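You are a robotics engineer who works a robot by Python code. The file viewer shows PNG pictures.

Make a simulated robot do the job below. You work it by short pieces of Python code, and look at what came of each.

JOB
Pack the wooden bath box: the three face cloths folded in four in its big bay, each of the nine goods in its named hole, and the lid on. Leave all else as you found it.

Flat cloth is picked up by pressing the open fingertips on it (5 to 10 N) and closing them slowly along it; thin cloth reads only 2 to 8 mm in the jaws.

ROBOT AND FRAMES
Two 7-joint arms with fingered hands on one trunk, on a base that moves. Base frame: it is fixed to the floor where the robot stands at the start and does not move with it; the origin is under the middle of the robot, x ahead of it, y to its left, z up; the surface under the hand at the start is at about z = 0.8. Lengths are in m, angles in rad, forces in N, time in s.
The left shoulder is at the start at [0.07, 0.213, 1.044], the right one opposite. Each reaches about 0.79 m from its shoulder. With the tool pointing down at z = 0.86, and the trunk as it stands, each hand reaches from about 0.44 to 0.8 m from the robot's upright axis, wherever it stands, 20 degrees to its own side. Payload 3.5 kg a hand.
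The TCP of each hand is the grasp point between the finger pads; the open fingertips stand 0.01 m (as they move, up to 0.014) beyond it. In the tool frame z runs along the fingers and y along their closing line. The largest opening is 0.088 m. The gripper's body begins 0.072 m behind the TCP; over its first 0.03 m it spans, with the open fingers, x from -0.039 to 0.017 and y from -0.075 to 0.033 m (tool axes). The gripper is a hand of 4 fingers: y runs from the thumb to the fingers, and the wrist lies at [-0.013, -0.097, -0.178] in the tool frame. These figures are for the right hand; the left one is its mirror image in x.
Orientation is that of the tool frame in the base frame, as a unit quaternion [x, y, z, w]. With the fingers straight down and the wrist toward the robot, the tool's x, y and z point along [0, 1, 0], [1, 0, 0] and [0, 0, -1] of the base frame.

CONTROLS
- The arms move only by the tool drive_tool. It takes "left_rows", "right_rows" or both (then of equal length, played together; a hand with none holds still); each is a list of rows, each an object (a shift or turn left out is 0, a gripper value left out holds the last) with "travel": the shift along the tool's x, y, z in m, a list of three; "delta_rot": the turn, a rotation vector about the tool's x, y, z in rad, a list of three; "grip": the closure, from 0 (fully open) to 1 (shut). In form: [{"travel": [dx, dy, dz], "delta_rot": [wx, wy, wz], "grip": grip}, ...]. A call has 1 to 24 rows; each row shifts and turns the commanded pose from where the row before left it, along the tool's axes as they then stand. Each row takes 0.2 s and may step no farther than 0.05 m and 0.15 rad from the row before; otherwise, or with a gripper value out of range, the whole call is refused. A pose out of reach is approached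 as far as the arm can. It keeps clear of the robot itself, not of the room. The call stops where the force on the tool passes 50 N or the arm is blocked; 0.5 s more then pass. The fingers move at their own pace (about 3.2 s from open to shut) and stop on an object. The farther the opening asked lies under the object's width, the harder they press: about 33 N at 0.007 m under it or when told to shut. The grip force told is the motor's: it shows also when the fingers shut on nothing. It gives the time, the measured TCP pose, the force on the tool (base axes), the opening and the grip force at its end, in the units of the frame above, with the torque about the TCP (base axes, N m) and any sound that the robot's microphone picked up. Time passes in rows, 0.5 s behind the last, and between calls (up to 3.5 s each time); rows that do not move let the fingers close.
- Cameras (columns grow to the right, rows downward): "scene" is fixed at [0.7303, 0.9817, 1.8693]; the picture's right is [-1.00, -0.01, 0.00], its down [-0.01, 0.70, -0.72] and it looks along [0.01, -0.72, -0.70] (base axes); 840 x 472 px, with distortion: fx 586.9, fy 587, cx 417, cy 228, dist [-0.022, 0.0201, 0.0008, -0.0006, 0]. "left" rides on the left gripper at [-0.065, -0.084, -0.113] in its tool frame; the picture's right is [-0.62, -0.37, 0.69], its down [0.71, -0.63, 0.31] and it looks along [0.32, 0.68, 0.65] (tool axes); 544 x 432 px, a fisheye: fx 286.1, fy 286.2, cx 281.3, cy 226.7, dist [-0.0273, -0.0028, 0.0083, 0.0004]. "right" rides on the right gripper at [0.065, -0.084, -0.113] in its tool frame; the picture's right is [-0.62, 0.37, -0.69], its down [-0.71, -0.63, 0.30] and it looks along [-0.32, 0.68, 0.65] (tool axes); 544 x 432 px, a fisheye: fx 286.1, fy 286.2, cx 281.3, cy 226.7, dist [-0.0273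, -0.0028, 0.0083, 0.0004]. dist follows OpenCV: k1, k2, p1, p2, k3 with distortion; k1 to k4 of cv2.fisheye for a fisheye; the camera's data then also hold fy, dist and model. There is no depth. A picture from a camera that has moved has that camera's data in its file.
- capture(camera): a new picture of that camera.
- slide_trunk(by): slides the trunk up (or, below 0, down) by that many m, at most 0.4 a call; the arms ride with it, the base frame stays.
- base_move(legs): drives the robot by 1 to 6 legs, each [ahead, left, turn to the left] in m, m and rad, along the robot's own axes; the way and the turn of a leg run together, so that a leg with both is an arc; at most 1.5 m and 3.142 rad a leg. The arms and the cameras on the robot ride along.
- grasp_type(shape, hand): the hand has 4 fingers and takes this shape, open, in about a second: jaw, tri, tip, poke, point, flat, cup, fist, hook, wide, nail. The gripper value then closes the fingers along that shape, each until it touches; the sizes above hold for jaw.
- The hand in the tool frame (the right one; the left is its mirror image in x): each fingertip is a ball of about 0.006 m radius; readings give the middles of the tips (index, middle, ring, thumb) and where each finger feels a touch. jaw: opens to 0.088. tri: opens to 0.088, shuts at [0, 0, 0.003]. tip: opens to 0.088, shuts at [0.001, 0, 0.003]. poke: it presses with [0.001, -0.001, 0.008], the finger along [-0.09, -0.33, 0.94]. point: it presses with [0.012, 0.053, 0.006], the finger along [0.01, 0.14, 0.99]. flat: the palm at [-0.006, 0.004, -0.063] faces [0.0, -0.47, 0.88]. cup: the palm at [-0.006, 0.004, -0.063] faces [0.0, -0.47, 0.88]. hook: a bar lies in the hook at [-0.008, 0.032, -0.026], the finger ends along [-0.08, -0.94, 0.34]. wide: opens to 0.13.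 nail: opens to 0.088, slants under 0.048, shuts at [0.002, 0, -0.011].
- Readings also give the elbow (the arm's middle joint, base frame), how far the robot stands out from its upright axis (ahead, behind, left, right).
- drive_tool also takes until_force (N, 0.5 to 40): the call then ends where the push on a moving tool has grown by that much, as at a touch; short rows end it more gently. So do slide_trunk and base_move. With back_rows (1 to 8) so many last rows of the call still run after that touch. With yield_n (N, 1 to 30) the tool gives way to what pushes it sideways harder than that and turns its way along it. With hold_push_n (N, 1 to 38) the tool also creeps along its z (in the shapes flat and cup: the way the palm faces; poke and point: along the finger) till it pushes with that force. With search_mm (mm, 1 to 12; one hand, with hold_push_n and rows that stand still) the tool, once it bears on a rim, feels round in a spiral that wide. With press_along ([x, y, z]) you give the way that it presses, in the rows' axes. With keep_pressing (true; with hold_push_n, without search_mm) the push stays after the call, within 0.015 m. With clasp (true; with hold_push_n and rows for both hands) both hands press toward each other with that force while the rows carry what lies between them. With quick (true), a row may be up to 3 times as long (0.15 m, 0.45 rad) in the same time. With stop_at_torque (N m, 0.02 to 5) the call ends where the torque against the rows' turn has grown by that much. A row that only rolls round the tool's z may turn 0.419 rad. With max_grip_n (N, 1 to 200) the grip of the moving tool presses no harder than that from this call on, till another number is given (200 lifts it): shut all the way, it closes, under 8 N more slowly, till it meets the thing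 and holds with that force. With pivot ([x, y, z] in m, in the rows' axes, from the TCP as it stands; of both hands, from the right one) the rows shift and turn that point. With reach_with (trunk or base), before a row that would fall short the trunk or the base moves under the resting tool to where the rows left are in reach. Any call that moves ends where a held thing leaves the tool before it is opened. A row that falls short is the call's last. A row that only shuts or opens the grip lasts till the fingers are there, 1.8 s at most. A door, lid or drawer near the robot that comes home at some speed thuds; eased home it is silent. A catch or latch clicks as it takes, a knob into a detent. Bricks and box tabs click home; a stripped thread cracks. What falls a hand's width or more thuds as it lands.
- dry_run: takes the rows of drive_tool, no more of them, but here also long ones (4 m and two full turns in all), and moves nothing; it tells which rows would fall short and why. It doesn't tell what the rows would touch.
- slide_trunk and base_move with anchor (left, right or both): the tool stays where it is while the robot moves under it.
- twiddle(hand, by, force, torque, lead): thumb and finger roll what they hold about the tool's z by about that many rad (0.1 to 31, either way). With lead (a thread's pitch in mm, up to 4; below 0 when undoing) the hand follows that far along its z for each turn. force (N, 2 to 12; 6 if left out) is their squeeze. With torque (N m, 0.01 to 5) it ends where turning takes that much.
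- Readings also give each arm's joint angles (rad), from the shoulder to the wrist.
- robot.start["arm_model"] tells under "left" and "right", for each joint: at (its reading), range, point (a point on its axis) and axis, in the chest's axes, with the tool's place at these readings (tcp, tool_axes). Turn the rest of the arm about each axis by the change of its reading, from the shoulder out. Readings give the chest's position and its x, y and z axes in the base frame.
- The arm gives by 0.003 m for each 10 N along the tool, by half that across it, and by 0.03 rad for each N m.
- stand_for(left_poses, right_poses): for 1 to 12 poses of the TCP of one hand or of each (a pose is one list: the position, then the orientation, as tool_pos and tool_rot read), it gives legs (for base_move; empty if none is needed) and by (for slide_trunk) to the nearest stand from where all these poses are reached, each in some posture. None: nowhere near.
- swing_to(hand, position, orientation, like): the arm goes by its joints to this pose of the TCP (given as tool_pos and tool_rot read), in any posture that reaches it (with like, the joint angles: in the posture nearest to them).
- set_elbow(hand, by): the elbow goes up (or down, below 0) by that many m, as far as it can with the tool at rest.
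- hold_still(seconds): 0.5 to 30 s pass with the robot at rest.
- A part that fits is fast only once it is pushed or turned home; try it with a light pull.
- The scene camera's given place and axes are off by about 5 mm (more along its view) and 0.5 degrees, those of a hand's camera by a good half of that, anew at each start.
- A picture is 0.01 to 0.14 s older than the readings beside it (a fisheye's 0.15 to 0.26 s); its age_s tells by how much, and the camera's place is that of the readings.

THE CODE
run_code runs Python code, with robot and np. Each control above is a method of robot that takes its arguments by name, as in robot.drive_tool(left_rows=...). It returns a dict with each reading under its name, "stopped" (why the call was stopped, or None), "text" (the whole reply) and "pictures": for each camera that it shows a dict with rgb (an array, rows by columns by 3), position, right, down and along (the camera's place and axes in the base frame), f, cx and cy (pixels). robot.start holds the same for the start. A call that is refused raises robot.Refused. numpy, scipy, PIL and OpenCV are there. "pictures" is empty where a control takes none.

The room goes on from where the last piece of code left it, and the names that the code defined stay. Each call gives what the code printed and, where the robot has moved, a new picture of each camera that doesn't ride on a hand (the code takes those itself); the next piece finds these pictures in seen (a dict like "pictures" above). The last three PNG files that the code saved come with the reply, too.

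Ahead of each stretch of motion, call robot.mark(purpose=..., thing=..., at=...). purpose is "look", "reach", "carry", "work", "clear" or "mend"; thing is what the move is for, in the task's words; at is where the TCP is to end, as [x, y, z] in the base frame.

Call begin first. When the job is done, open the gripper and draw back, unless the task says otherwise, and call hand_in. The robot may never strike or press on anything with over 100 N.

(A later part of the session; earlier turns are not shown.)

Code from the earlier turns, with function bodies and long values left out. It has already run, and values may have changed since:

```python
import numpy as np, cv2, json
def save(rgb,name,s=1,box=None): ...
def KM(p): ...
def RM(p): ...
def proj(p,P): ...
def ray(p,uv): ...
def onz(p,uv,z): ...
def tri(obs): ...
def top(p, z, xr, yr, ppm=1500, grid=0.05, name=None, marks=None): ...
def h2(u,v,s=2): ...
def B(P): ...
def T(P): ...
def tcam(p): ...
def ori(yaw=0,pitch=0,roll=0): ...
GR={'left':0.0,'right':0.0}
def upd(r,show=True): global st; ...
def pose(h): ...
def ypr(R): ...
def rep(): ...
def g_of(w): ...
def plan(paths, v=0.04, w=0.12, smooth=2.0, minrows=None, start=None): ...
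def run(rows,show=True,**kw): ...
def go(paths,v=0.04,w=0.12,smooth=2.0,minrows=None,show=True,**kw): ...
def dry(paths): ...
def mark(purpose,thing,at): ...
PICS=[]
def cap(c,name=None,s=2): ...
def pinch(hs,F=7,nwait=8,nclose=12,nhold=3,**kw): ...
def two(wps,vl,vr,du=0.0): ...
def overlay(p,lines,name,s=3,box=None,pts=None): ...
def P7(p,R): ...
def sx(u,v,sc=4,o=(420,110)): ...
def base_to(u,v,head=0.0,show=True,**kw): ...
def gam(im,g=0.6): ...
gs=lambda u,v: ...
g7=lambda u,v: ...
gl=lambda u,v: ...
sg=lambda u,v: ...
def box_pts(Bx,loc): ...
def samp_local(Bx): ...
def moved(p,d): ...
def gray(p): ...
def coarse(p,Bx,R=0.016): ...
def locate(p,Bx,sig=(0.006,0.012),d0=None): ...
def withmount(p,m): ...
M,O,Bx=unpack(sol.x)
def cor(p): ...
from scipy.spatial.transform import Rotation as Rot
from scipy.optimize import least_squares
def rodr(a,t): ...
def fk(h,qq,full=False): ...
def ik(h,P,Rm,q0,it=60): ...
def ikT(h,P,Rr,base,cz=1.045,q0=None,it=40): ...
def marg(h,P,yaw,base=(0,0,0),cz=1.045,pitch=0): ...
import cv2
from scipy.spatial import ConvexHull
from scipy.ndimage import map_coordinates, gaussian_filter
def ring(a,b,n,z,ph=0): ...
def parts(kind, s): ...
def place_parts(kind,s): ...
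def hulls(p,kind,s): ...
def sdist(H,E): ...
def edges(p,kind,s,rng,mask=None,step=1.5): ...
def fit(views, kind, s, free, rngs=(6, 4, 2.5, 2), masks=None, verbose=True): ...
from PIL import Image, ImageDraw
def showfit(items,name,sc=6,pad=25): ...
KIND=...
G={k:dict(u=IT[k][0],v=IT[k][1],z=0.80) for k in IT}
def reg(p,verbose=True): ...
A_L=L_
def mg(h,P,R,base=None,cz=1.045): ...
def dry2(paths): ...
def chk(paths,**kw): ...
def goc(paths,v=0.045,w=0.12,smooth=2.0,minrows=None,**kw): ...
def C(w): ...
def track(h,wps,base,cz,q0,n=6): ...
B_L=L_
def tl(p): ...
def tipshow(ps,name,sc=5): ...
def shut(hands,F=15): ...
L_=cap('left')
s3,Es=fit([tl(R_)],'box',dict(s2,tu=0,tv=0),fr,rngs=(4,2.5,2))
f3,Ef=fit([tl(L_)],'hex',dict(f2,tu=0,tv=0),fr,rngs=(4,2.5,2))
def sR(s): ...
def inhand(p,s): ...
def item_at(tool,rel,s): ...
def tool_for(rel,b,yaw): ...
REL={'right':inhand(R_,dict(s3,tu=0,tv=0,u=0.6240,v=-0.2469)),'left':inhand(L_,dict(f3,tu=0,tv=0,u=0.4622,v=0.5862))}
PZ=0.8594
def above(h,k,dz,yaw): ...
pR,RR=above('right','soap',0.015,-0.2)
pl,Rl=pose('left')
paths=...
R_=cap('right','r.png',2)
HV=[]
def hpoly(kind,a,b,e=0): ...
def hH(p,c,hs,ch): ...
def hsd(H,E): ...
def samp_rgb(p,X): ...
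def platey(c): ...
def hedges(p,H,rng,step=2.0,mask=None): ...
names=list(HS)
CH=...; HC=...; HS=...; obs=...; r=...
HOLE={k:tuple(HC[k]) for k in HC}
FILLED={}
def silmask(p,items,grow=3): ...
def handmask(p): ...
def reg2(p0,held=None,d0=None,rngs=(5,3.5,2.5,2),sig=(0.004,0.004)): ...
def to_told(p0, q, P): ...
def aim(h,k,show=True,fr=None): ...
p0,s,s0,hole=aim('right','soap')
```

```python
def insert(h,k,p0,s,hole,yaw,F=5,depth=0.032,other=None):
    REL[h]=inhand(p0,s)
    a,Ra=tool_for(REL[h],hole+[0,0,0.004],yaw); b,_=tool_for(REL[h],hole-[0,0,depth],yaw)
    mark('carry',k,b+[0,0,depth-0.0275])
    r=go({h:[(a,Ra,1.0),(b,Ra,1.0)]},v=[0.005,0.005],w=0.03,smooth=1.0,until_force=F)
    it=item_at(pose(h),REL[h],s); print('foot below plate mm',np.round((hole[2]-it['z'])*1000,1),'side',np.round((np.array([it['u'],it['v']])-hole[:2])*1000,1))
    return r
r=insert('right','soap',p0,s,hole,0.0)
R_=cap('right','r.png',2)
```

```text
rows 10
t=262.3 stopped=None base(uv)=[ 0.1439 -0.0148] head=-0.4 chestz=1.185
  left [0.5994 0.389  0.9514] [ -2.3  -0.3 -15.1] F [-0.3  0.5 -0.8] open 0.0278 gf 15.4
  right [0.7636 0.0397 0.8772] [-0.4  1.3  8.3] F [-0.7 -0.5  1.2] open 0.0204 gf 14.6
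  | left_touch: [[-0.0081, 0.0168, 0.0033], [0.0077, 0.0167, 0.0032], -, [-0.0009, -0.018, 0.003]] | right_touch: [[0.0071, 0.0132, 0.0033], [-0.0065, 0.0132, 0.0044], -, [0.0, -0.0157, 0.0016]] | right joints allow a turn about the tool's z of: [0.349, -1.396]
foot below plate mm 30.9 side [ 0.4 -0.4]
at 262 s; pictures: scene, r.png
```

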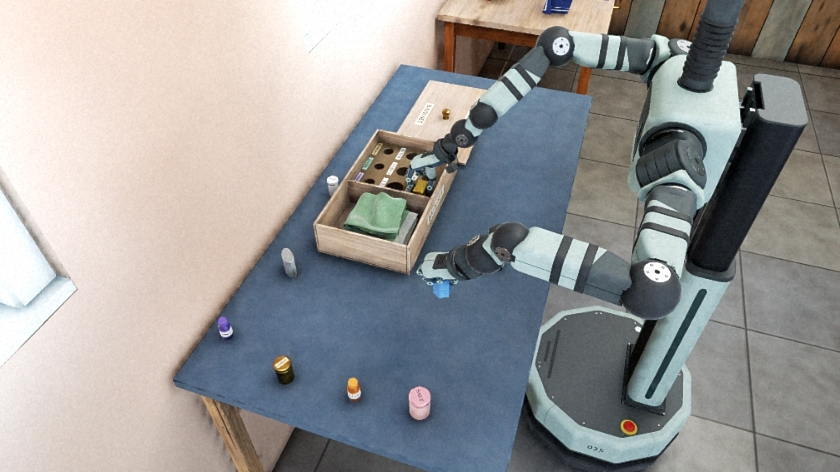

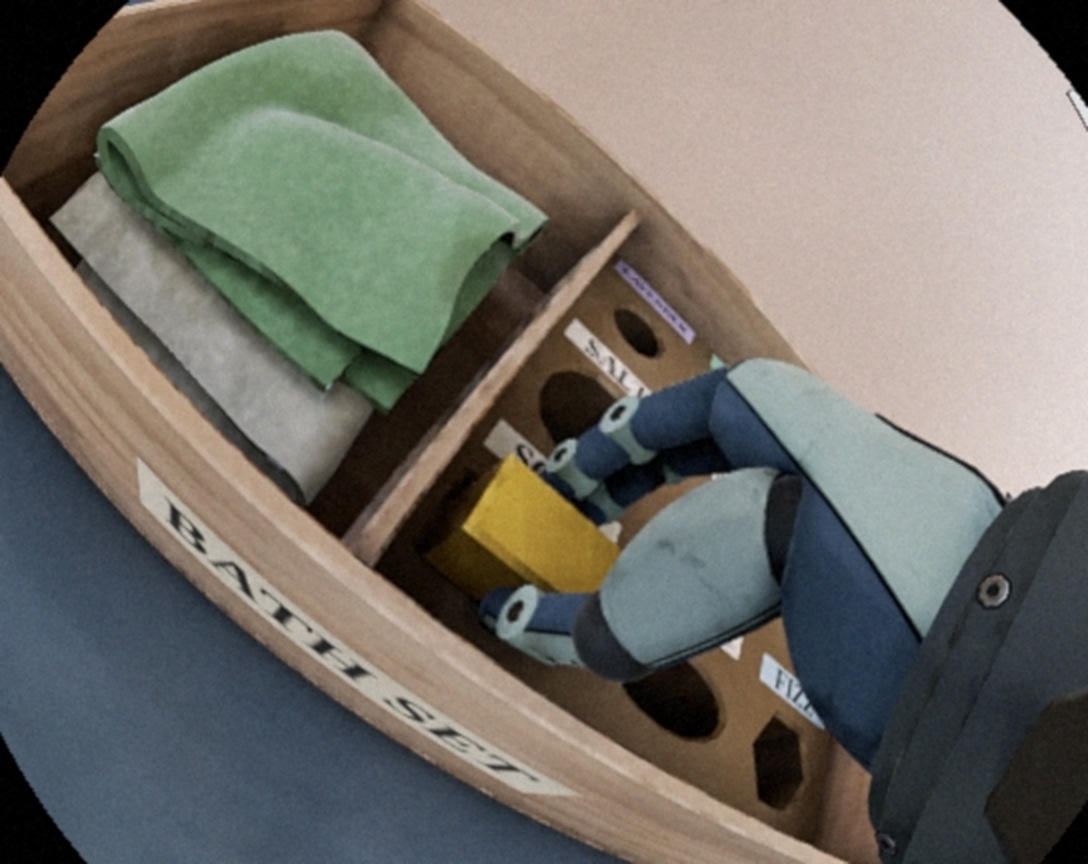

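```python
def release_then(h,opening,paths,**kw):
    pk={k:kw.pop(k) for k in ('v','w','smooth','minrows') if k in kw}; pk.setdefault('v',0.045); pk.setdefault('smooth',1.5)
    t=chk(paths,**pk)
    if not t.startswith('every row'): raise RuntimeError(t)
    old=GR[h]; GR[h]=g_of(opening); rows=plan(paths,**pk); GR[h]=old
    for a in rows: rows[a]=[{'grip':g_of(opening) if a==h+'_rows' else GR[a[:-5]]}]+rows[a]
    return run(rows,**kw)
def seat(k,yaw=0): FILLED[k]=dict(G[k],u=HC[k][0],v=HC[k][1],z=PZ-0.030,tu=0,tv=0,yaw=np.radians(yaw))
seat('soap')
pL,RL=above('left','fizz',0.015,-0.2); print(pL,ypr(RL))
p0,R0=pose('right')
mark('carry','fizz',pL)
release_then('right',0.036,{'right':[(p0+[0.002,0,0.055],None,None),((0.71,-0.15,0.955),ori(5,0,3),None),((0.66,-0.33,0.96),ori(15),None),(None,None,None),(None,None,None)],
  'left':[((0.62,0.35,0.957),None,None),((0.69,0.17,0.965),RL,None),((0.752,-0.08,0.965),RL,None),(pL+[0,0,0.028],RL,None),(pL,RL,None)]},v=[0.03,0.045,0.045,0.03,0.02])
p0,s,s0,hole=aim('left','fizz')
save(p0['rgb'],'l.png',2)
```

```text
[ 0.7601 -0.1054  0.9151] [ -0.5   0.1 -15.2]
rows 18
t=268.0 stopped=None base(uv)=[ 0.1439 -0.0148] head=-0.4 chestz=1.185
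  left [ 0.7601 -0.1048  0.9148] [ -0.5   0.2 -15.1] F [-0.3  0.2 -0.6] open 0.0281 gf 14.6
  right [ 0.6585 -0.3304  0.9569] [15.  -0.1  0.6] F [-0.7 -0.  -0.4] open 0.0363 gf 0.0
  | left_touch: [[-0.0078, 0.0162, 0.0031], [0.0078, 0.0156, 0.0026], -, [0.0003, -0.0177, 0.0017]] | left joints allow a turn about the tool's z of: [1.396, -0.524] | right joints allow a turn about the tool's z of: [4.538, -3.491]
hex {'u': 0.7608, 'v': -0.1032, 'z': 0.8718, 'r': 0.0206, 'h': 0.053, 'yaw': -0.3, 'tu': 0.5, 'tv': -0.9} n 151 inl 133 med 0.14
reg2 [ 0.4 -1.2  0.2] [ 0.37 -0.27  0.06] labels 53 holes {'orange': 28, 'salt': 21, 'balm': 17, 'pumice': 41, 'fizz': 39} inl 178 of 199 med 0.19
item moved in hand [0.1 1.2 0.1] hole told [ 0.7594 -0.1052  0.8562] hole-foot mm [ -1.4  -1.9 -15.6]
at 268 s; pictures: scene, aim.png, l.png
```

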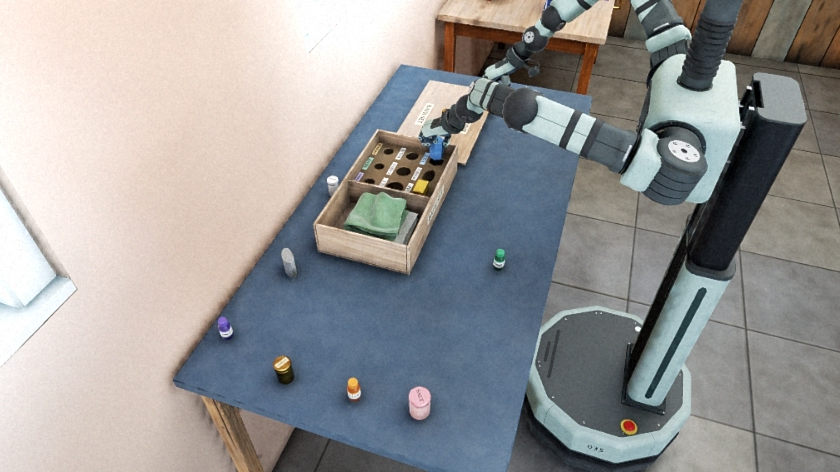

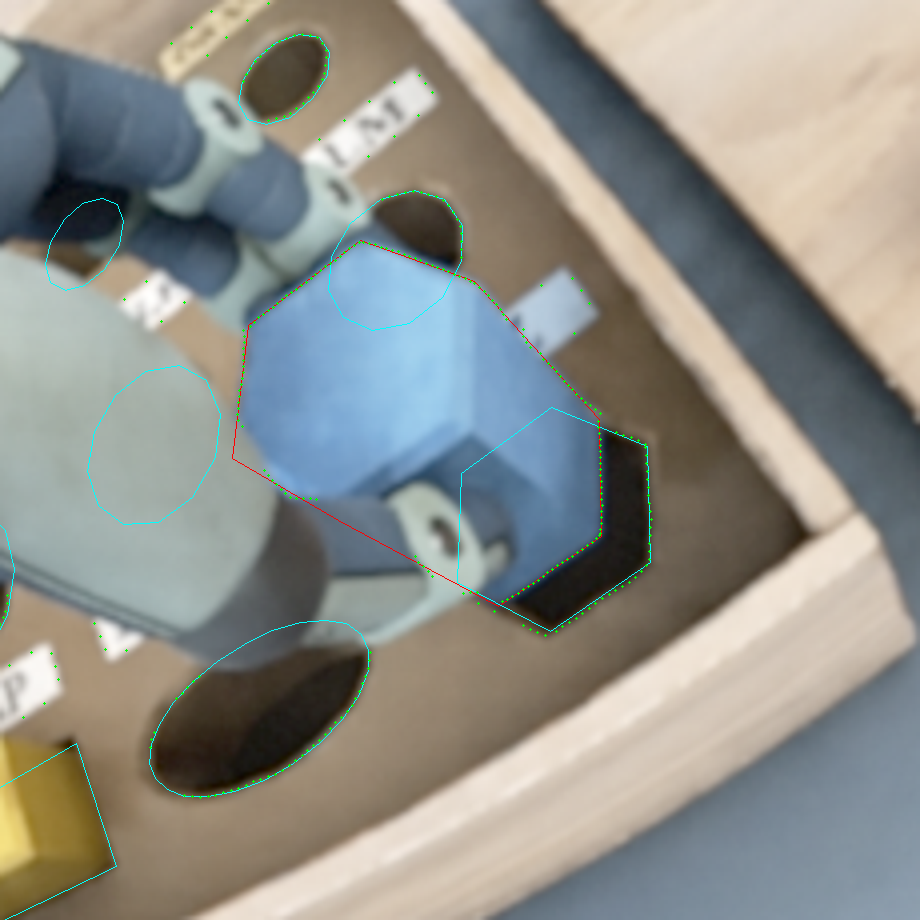

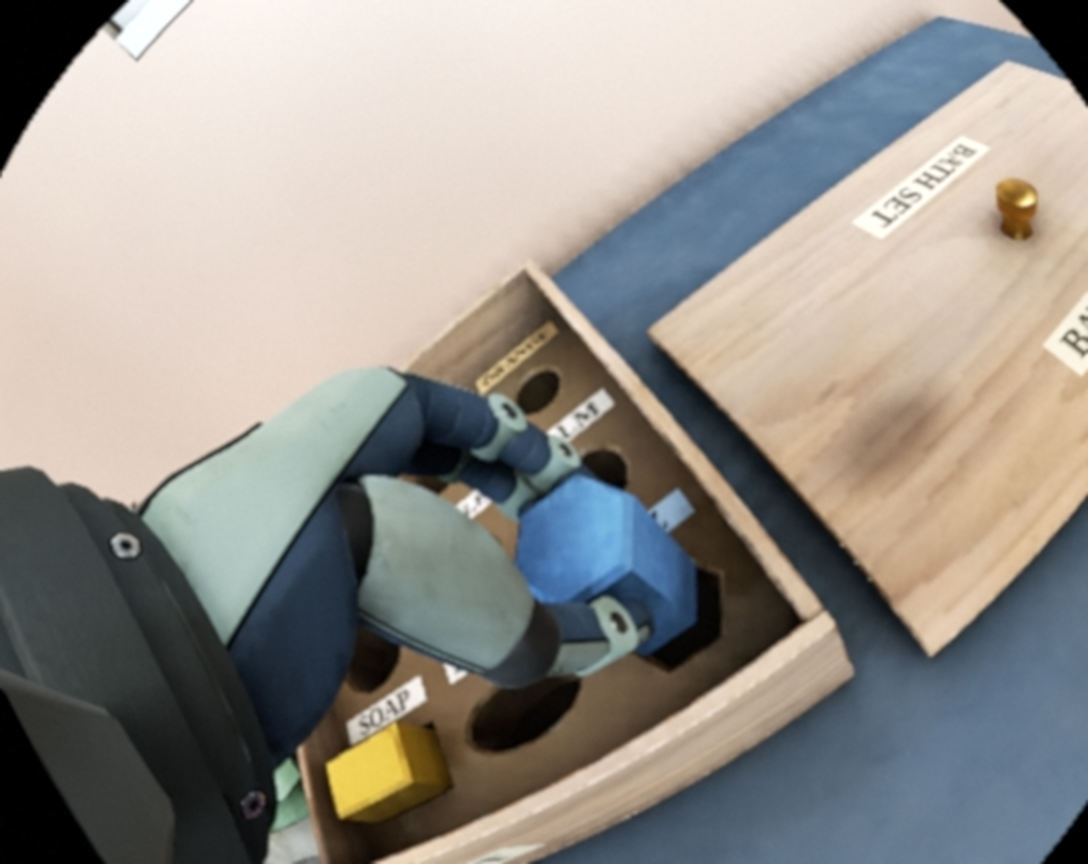

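```python
FZ=p0
r=insert('left','fizz',p0,s,hole,-0.2,F=5,depth=0.032)
L_=cap('left','l.png',2)
```

```text
rows 11
t=270.7 stopped=None base(uv)=[ 0.1439 -0.0148] head=-0.4 chestz=1.185
  left [ 0.7584 -0.1064  0.8682] [ -0.4   1.  -15.9] F [2.1 0.4 0.2] open 0.0281 gf 15.1
  right [ 0.6588 -0.3305  0.9567] [15.  -0.1  0.6] F [-0.6 -0.1 -0.4] open 0.0363 gf 0.0
  | left_touch: [[-0.0086, 0.0173, 0.0027], [0.0082, 0.017, 0.0026], -, [-0.0003, -0.0177, 0.0019]] | left joints allow a turn about the tool's z of: [1.396, -0.524]
foot below plate mm 31.0 side [ 0.4 -0.3]
at 271 s; pictures: scene, l.png
```

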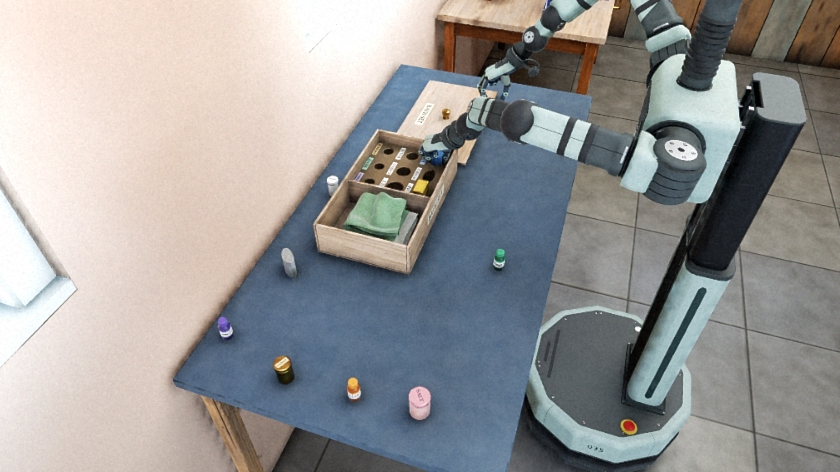

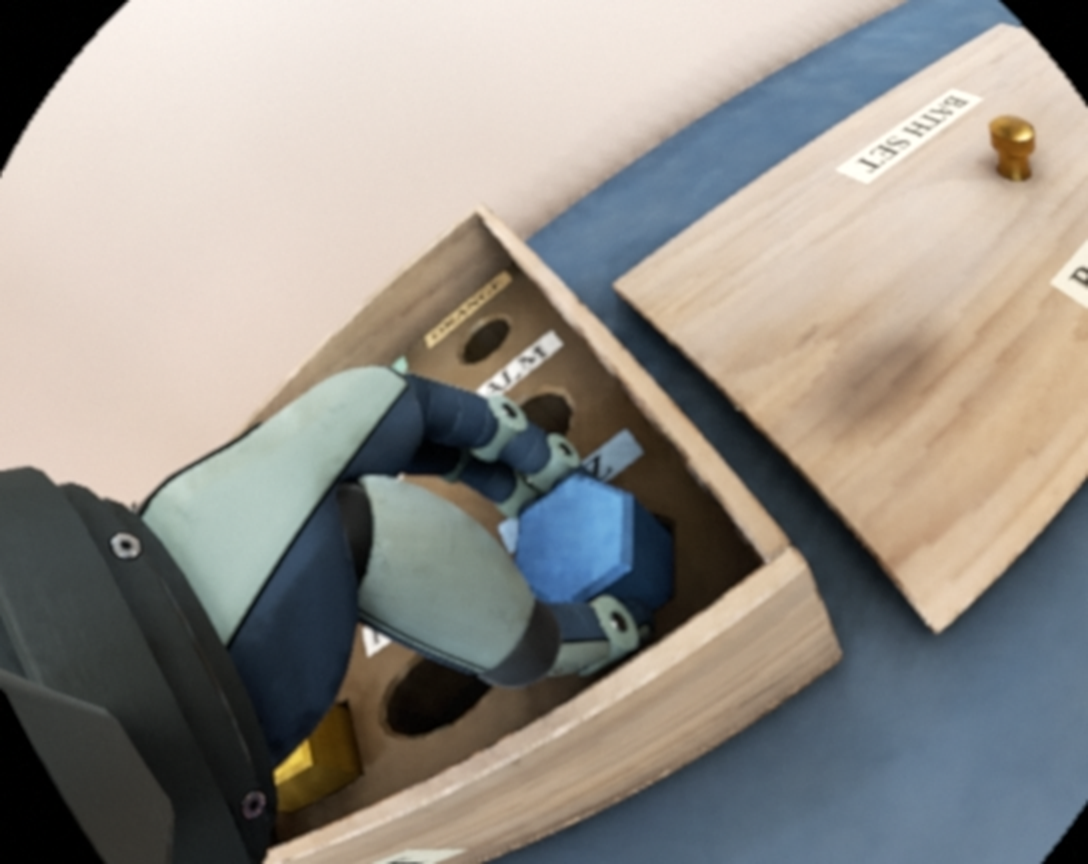

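```python
seat('fizz')
p0,R0=pose('left')
mark('reach','salt',(0.577,0.606,0.895))
paths={'left':[(p0+[0.002,0,0.001],None,g_of(0.041)),(p0+[0.003,0.002,0.05],None,g_of(0.043)),((0.72,0.1,0.94),ori(0,0,-10),g_of(0.055)),((0.62,0.45,0.93),ori(20,0,-3),g_of(0.062)),((0.577,0.606,0.897),ori(30),g_of(0.062))]}
print(chk(paths,v=0.045))
g=g_of(0.041)
rows1=[{'travel':[float(a) for a in R0.inv().apply([0.002,0,0.0005])],'grip':g},{'grip':g},{'grip':g}]
GR['left']=g
rows=plan({'left':paths['left'][1:]},v=[0.025,0.045,0.045,0.04],smooth=1.5,start={'left':(p0+[0.002,0,0.0005],R0)})
r=run({'left_rows':rows1+rows['left_rows']})
L_=cap('left','l.png',2)
s=dict(G['salt'],z=0.798,h=0.052); 
s,Es=fit([tl(L_)],'jar',s,dict(u=.01,v=.01,z=.0015,h=.002,r=.002,rc=.002),rngs=(10,8,6,4,2.5,2),masks=[None])
showfit([(tl(L_),'jar',s,Es[0])],'fit.png',pad=20)
```

```text
every row is in reach
rows 24
t=276.7 stopped=None base(uv)=[ 0.1439 -0.0147] head=-0.4 chestz=1.185
  left [0.5773 0.6063 0.8962] [30.  -0.5  0.1] F [0.  0.2 0.1] open 0.0625 gf 0.1
  right [ 0.6585 -0.3289  0.958 ] [15.  -0.1  0.4] F [-0.3 -0.2 -0.3] open 0.0363 gf 0.1
  | left joints allow a turn about the tool's z of: [1.396, -1.571]
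jar {'u': 0.5752, 'v': 0.6099, 'z': 0.7981, 'r': 0.0209, 'rc': 0.0214, 'h': 0.0558} n 162 inl 156 med 0.1
at 277 s; pictures: scene, l.png, fit.png
```

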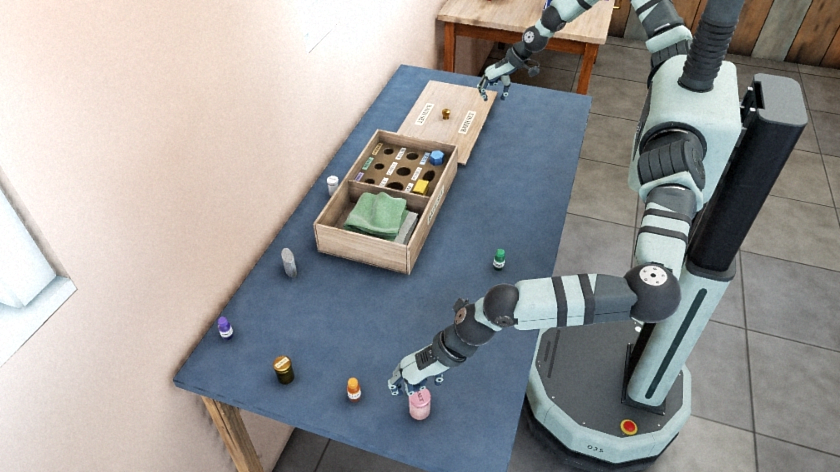

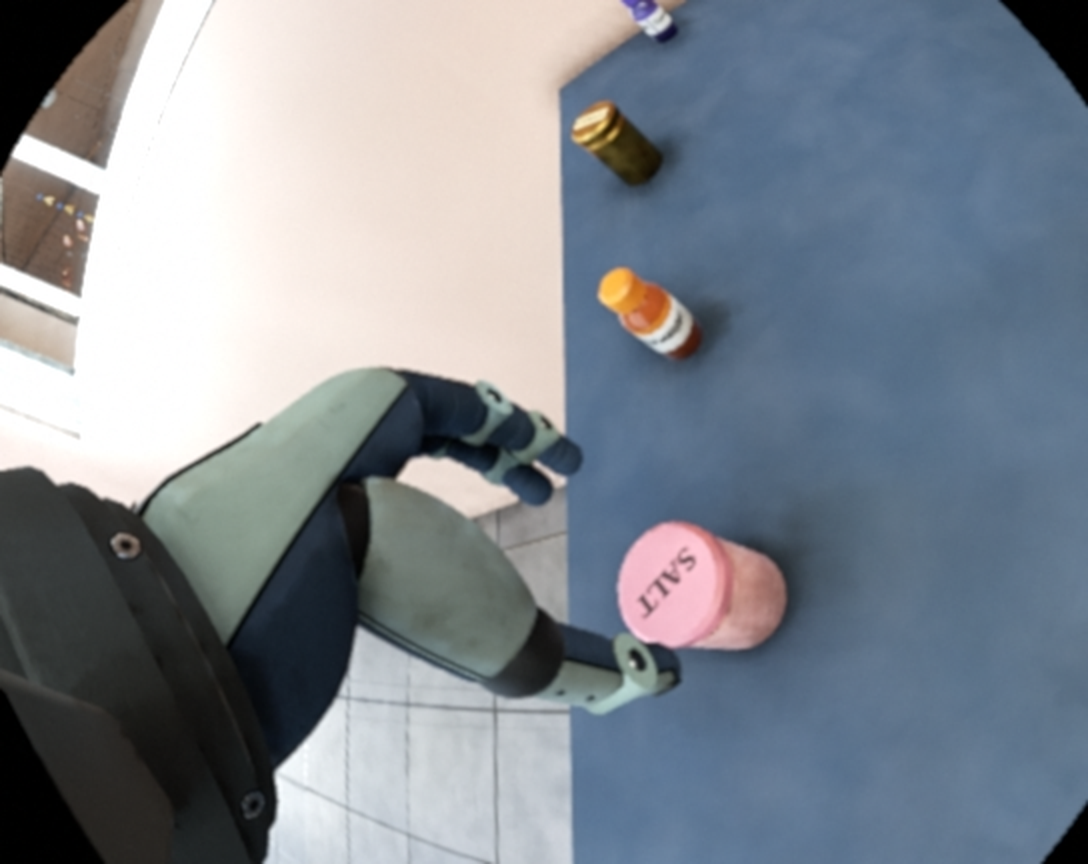

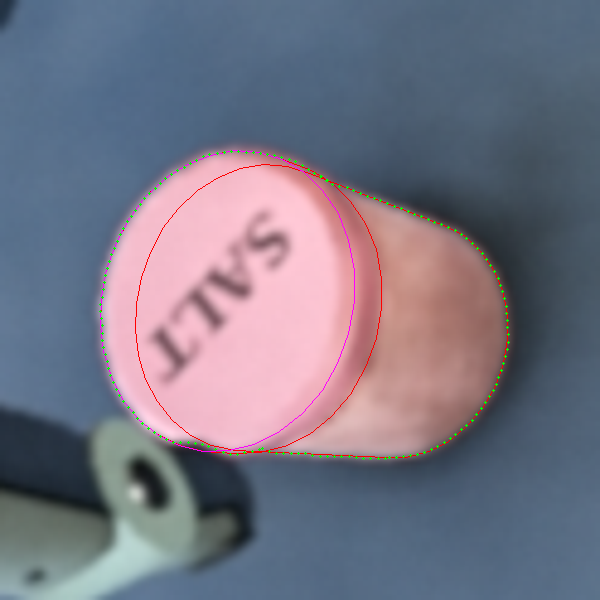

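```python
def take(h,k,s,R,width,below=0.008,F=15,shift=(0,0,0)):
    z=s['z']+s['h']-below; P=np.array([s['u'],s['v'],z])+shift
    mark('reach',k,P)
    paths={h:[(P+[0,0,0.026],R,g_of(width+0.014)),(P,None,None)]}
    t=chk(paths,v=0.018,smooth=1.5)
    if not t.startswith('every row'): raise RuntimeError(t)
    rows=plan(paths,v=0.018,smooth=1.5); rows[h+'_rows']+=[{'grip':g_of(width+0.014)},{'grip':1.0}]
    r=run(rows,max_grip_n=F)
    return r
G['salt']=s; SALT_P=L_
r=take('left','salt',s,ori(30),0.042,below=0.010)
L_=cap('left')
s3,Es=fit([tl(L_)],'jar',dict(s,tu=0,tv=0),dict(u=.003,v=.003,z=.001,tu=.03,tv=.03),rngs=(4,2.5,2),masks=[handmask(L_)&False])
showfit([(tl(L_),'jar',s3,Es[0])],'fit.png',pad=20)
```

```text
rows 7
t=279.9 stopped=None base(uv)=[ 0.1439 -0.0147] head=-0.4 chestz=1.185
  left [0.5747 0.6095 0.8434] [29.9 -0.2  0. ] F [0.  0.5 0. ] open 0.0311 gf 15.1
  right [ 0.6585 -0.3288  0.958 ] [15.  -0.1  0.4] F [-0.5 -0.1 -0.5] open 0.0363 gf 0.1
  | left_mean force: [0.09, 0.37, 0.1] | left_touch: [[-0.0065, 0.0182, 0.0028], [0.0061, 0.0152, 0.0026], -, [0.0003, -0.0225, 0.0037]] | right_mean force: [-0.47, 0.0, -0.45] | left joints allow a turn about the tool's z of: [1.222, -1.571]
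jar {'u': 0.5756, 'v': 0.6102, 'z': 0.7992, 'r': 0.0209, 'rc': 0.0214, 'h': 0.0558, 'tu': 0.1, 'tv': -0.8} n 167 inl 150 med 0.16
at 280 s; pictures: scene, fit.png
```

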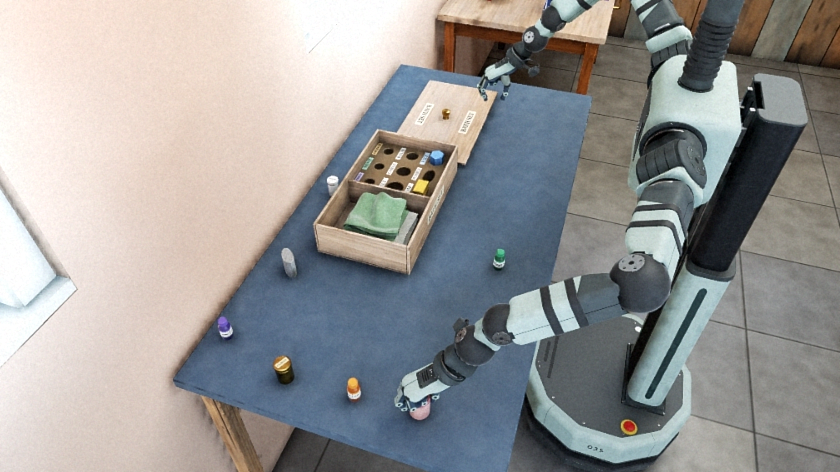

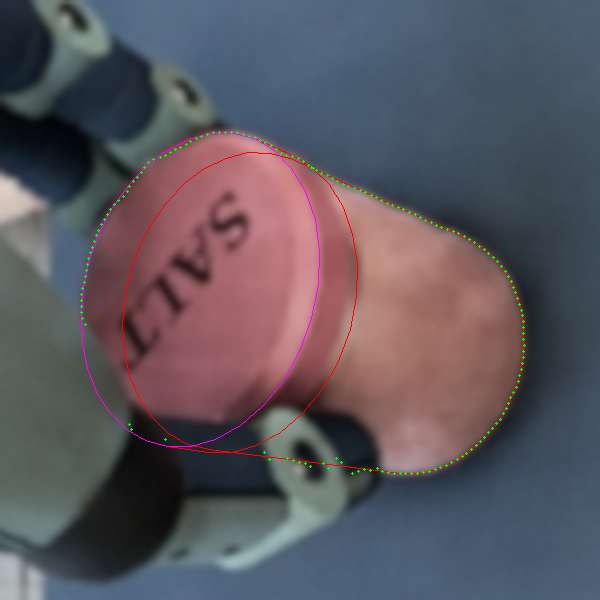

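```python
def iyaw(h,tool_yaw):
    # yaw of the held item when the tool stands at tool_yaw
    P,R=pose(h); it=item_at((P,R),REL[h],{}); return np.degrees(it['yaw'])+tool_yaw-ypr(R)[0]
G['salt']=s3
REL['left']=inhand(L_,dict(s3,tu=0,tv=0))
yw=iyaw('left',-20)
pL,RL=above('left','salt',0.015,yw); print(pL,ypr(RL),yw)
p0,R0=pose('left')
mark('carry','salt',pL)
goc({'left':[(p0+[0,0,0.045],None,1.0),((0.66,0.41,0.96),ori(10),None),((0.815,0.07,0.966),RL,None),(pL+[0,0,0.028],RL,None),(pL,RL,None)]},v=[0.03,0.045,0.045,0.03,0.02],smooth=1.5)
p0,s,s0,hole=aim('left','salt')
```

```text
[0.8321 0.0389 0.9162] [-20.   -0.2   0. ] -49.9
rows 20
t=284.9 stopped=None base(uv)=[ 0.1439 -0.0148] head=-0.4 chestz=1.185
  left [0.8321 0.0392 0.9163] [-19.7  -0.1   0.4] F [ 0.1  0.1 -1.1] open 0.0303 gf 15.3
  right [ 0.6584 -0.3304  0.9575] [15.  -0.1  0.6] F [-0.8 -0.2 -0.5] open 0.0363 gf 0.1
  | left_touch: [[-0.0068, 0.0178, 0.0032], [0.0062, 0.0153, 0.0034], -, [-0.0007, -0.0215, 0.0033]] | left joints allow a turn about the tool's z of: [0.698, -0.698]
jar {'u': 0.832, 'v': 0.0389, 'z': 0.8719, 'r': 0.0209, 'rc': 0.0214, 'h': 0.0558, 'tu': 0.8, 'tv': -0.7, 'yaw': -49.6} n 116 inl 110 med 0.12
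reg2 [ 1.3 -1.6  0.9] [0.27 0.03 0.01] labels 146 holes {'mint': 44, 'orange': 39, 'salt': 44, 'candle': 80, 'balm': 58, 'pumice': 98} inl 480 of 509 med 0.17
item moved in hand [-1.4 -0.2 -0.2] hole told [0.832  0.0393 0.8559] hole-foot mm [ -0.    0.3 -16. ]
at 285 s; pictures: scene, aim.png
```

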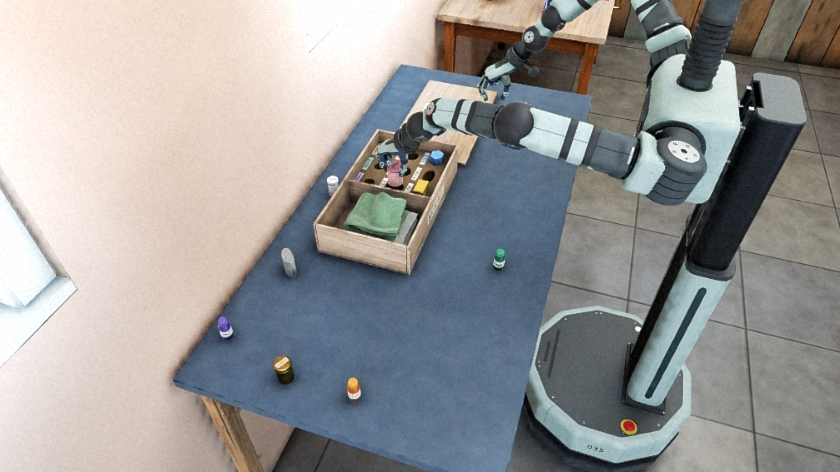

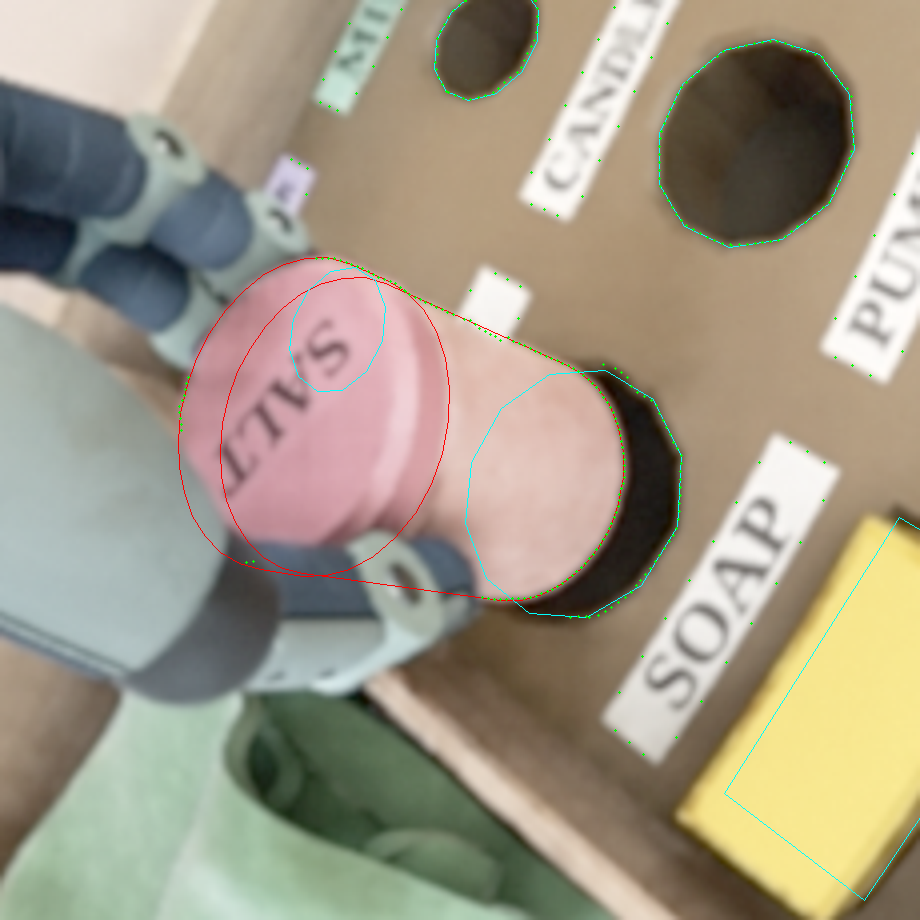

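```python
r=insert('left','salt',p0,s,hole,np.degrees(s['yaw']),F=5,depth=0.0325)
L_=cap('left','l.png',2)
```

```text
rows 11
t=287.5 stopped=None base(uv)=[ 0.1439 -0.0148] head=-0.4 chestz=1.185
  left [0.8322 0.04   0.8683] [-19.7   1.1  -0.1] F [ 2.4 -0.1  0.2] open 0.0296 gf 14.7
  right [ 0.6585 -0.3304  0.9574] [15.  -0.1  0.6] F [-0.7 -0.1 -0.6] open 0.0363 gf 0.0
  | left_touch: [[-0.0065, 0.0177, 0.0033], [0.0059, 0.0164, 0.0024], -, [0.0006, -0.0206, 0.0028]] | left joints allow a turn about the tool's z of: [0.524, -0.698]
foot below plate mm 32.0 side [ 0.7 -0.2]
at 288 s; pictures: scene, l.png
```

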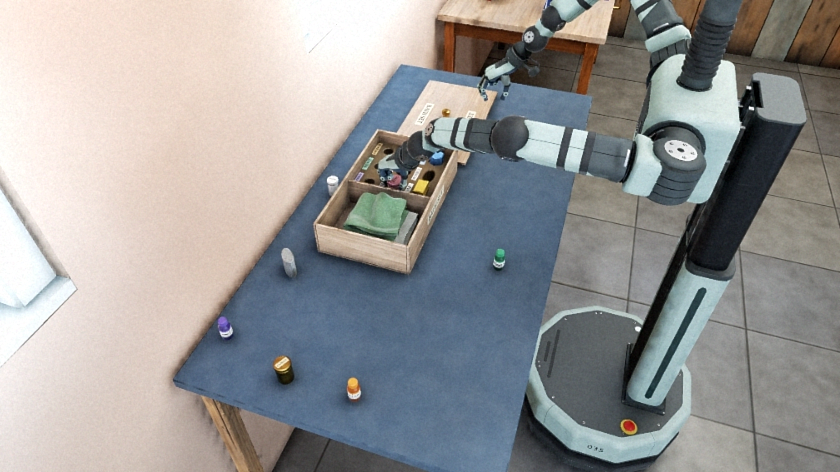

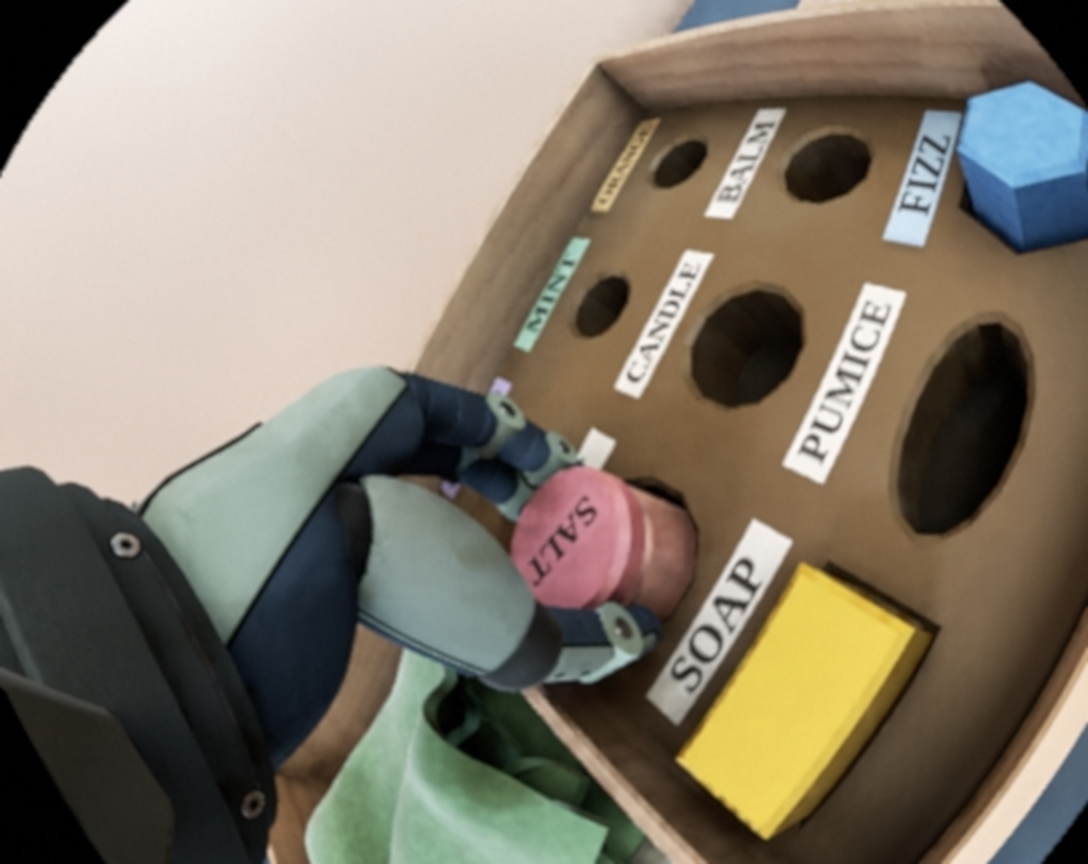

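```python
sh=item_at(L_['tool'],REL['left'],G['salt'])
q,d,E=reg2(L_,('jar',sh))
def toppart(k,q):
    s=dict(FILLED[k]); hh=s['h']; s.update(z=PZ,h=hh-0.030)
    s,Es=fit([q],KIND[k],s,dict(u=.0015,v=.0015,h=.004,**({'yaw':.03} if KIND[k] in('box','hex','oval') else {})),rngs=(4,3,2))
    print(k,'top z',round(s['z']+s['h'],4),'depth',round(hh-s['h'],4)); return (q,KIND[k],s,Es[0])
showfit([toppart('soap',q),toppart('fizz',q)],'fit.png',pad=10)
```

```text
reg2 [0.6 0.8 3.5] [0.33 0.14 0.02] labels 139 holes {'mint': 46, 'orange': 41, 'salt': 4, 'candle': 91, 'balm': 63, 'pumice': 133} inl 504 of 517 med 0.19
box {'u': 0.7602, 'v': 0.041, 'z': 0.8594, 'a': 0.0141, 'b': 0.0253, 'h': 0.0209, 'yaw': -0.4, 'tu': 0.0, 'tv': 0.0} n 199 inl 137 med 0.32
soap top z 0.8803 depth 0.0314
hex {'u': 0.7595, 'v': -0.1031, 'z': 0.8594, 'r': 0.0206, 'h': 0.0226, 'yaw': 0.2, 'tu': 0.0, 'tv': 0.0} n 100 inl 81 med 0.39
fizz top z 0.882 depth 0.0303
at 288 s; pictures: fit.png
```

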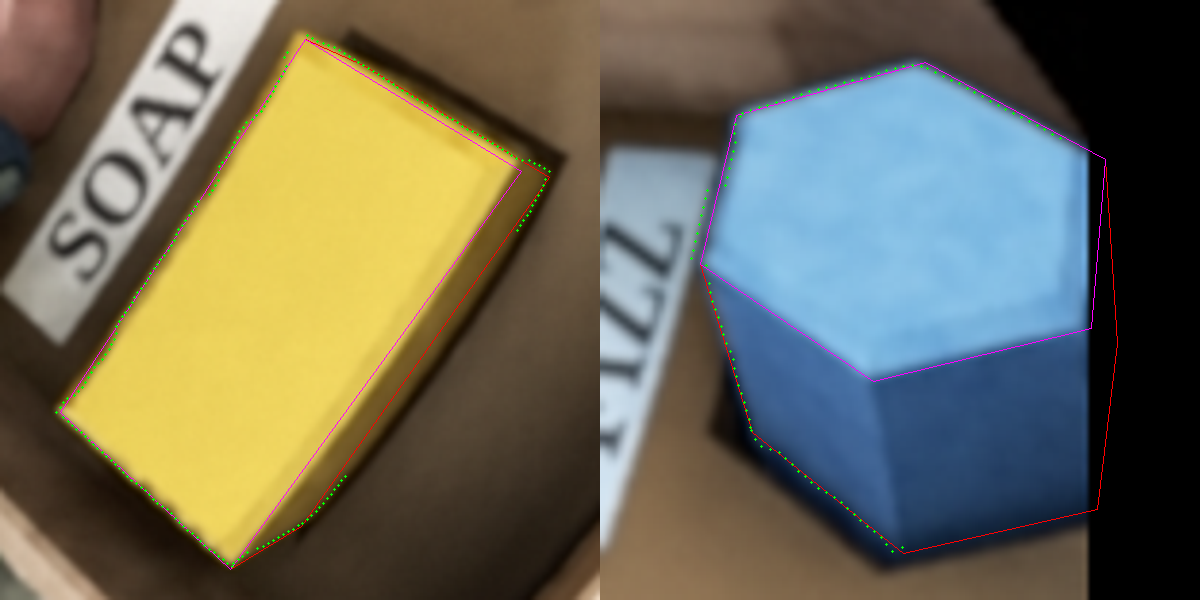

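```python
seat('salt')
p0,R0=pose('left')
mark('reach','mint',(0.514,0.182,0.895))
release_then('left',0.049,{'left':[(p0+[0,0,0.055],None,None),((0.68,0.11,0.935),ori(-45),g_of(0.045)),((0.514,0.182,0.897),ori(-60),g_of(0.04))]},v=[0.028,0.045,0.04])
L_=cap('left','l.png',2)
b=dict(u=0.709,v=0.622,z=0.798,r=0.0127,hb=0.032,rc=0.0095,h=0.055)
b,Eb=fit([tl(SALT_P)],'bottle',b,dict(u=.01,v=.01,z=.001,h=.002,r=.001,rc=.001,hb=.004),rngs=(4,3,2,1.5))
m=dict(b,u=0.514,v=0.182)
m,Em=fit([tl(L_)],'bottle',m,dict(u=.01,v=.01,z=.001),rngs=(6,4,3,2))
showfit([(tl(SALT_P),'bottle',b,Eb[0]),(tl(L_),'bottle',m,Em[0])],'fit.png',pad=14)
```

```text
rows 13
t=292.2 stopped=None base(uv)=[ 0.1439 -0.0148] head=-0.4 chestz=1.185
  left [0.5135 0.1833 0.897 ] [-60.1  -0.2   0. ] F [-0.1  0.4  0.1] open 0.0403 gf 0.0
  right [ 0.6584 -0.3295  0.9577] [15.  -0.1  0.4] F [-0.3  0.1 -0.7] open 0.0363 gf 0.0
  | left joints allow a turn about the tool's z of: [2.269, -0.698]
bottle {'u': 0.713, 'v': 0.6234, 'z': 0.7981, 'r': 0.0134, 'hb': 0.0354, 'rc': 0.0099, 'h': 0.0557} n 92 inl 86 med 0.18
bottle {'u': 0.5192, 'v': 0.1771, 'z': 0.7923, 'r': 0.0134, 'hb': 0.0354, 'rc': 0.0099, 'h': 0.0557} n 84 inl 62 med 0.38
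at 292 s; pictures: scene, l.png, fit.png
```

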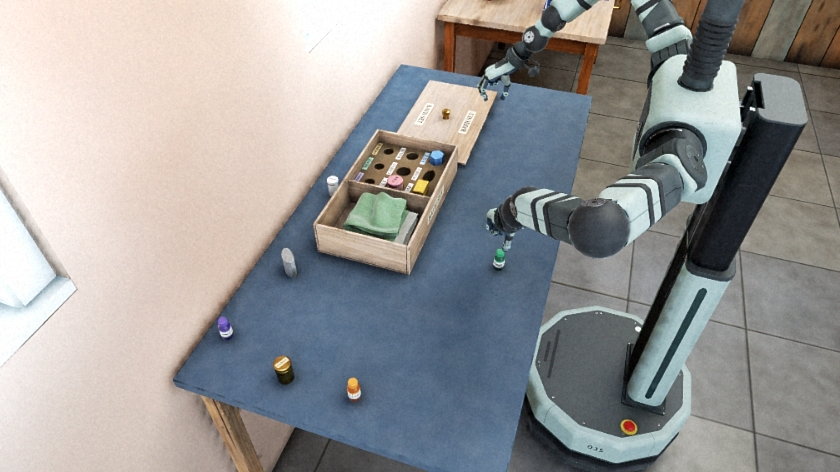

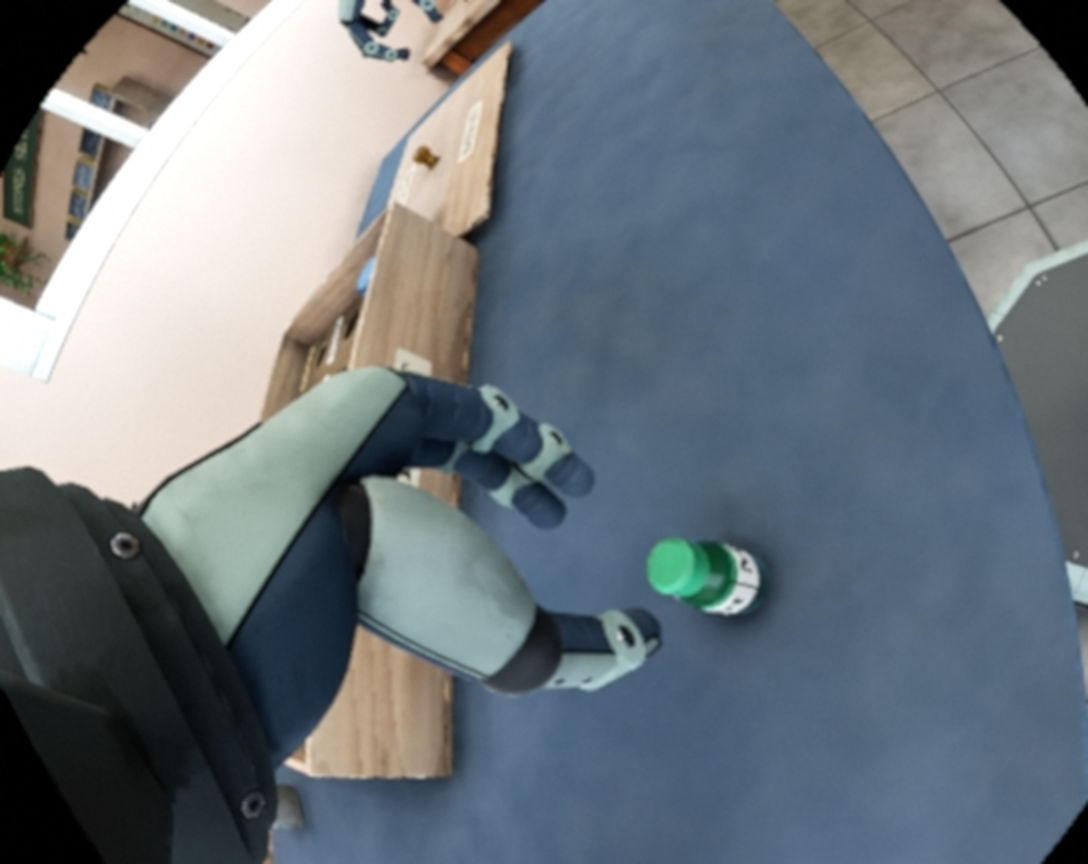

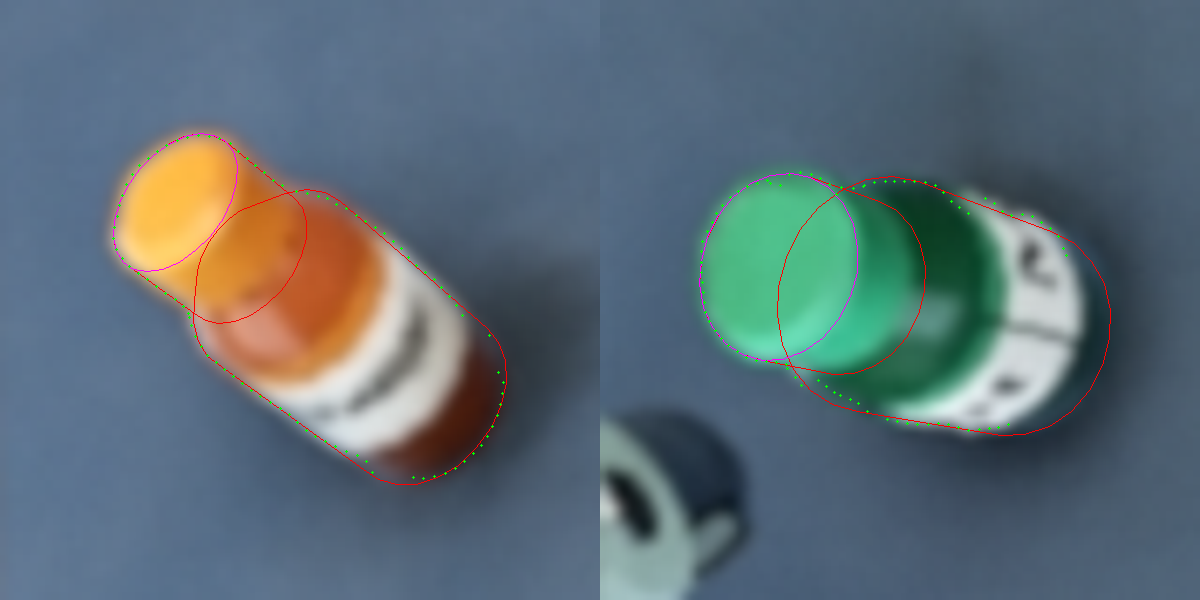

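```python
_parts0=parts
def parts(kind,s):
    if kind=='bottle':
        return [np.r_[ring(s['r'],s['r'],24,s['z1']),ring(s['r'],s['r'],24,s['z2']),ring(s['rb'],s['rb'],24,s['hb']),ring(0.007,0.007,24,s['hb']+0.007)],np.r_[ring(s['rc'],s['rc'],24,s['h']-0.012),ring(s['rc'],s['rc'],24,s['h'])]]
    return _parts0(kind,s)
b.update(z1=0.009,z2=0.026,rb=0.0125,hb=0.034,r=0.013,z=0.798)
b2,Eb=fit([tl(SALT_P)],'bottle',b,dict(z1=.003,r=.001,rb=.001,rc=.001,hb=.003,h=.001,u=.0005,v=.0005),rngs=(3,2,1.5))
m=dict(b2,u=0.5155,v=0.179,z=0.798)
m1,Em=fit([tl(L_)],'bottle',m,dict(u=.01,v=.01,r=.001,rb=.001,rc=.001,hb=.002,z1=.002),rngs=(4,3,2))
m2,E2=fit([tl(B_L)],'bottle',m1,dict(u=.01,v=.01,h=.002,z1=.002),rngs=(4,3,2))
m3,E3=fit([tl(L_),tl(B_L),tl(A_L)],'bottle',m1,dict(u=.01,v=.01,z=.003,r=.001,rb=.001,rc=.001,hb=.002,z1=.002),rngs=(4,3,2))
showfit([(tl(SALT_P),'bottle',b2,Eb[0]),(tl(L_),'bottle',m1,Em[0]),(tl(B_L),'bottle',m2,E2[0]),(tl(A_L),'bottle',m3,E3[2])],'fit.png',pad=14)
```

```text
bottle {'u': 0.713, 'v': 0.6234, 'z': 0.798, 'r': 0.0135, 'hb': 0.0363, 'rc': 0.0099, 'h': 0.0557, 'z1': 0.011, 'z2': 0.026, 'rb': 0.013} n 90 inl 89 med 0.11
bottle {'u': 0.5154, 'v': 0.1785, 'z': 0.798, 'r': 0.0134, 'hb': 0.0363, 'rc': 0.0096, 'h': 0.0557, 'z1': 0.0119, 'z2': 0.026, 'rb': 0.012} n 100 inl 92 med 0.18
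bottle {'u': 0.5154, 'v': 0.1793, 'z': 0.798, 'r': 0.0134, 'hb': 0.0363, 'rc': 0.0096, 'h': 0.0564, 'z1': 0.0127, 'z2': 0.026, 'rb': 0.012} n 75 inl 69 med 0.1
bottle {'u': 0.5142, 'v': 0.1797, 'z': 0.8008, 'r': 0.0122, 'hb': 0.0366, 'rc': 0.009, 'h': 0.0557, 'z1': 0.0098, 'z2': 0.026, 'rb': 0.0123} n 210 inl 139 med 0.46
at 292 s; pictures: fit.png
```

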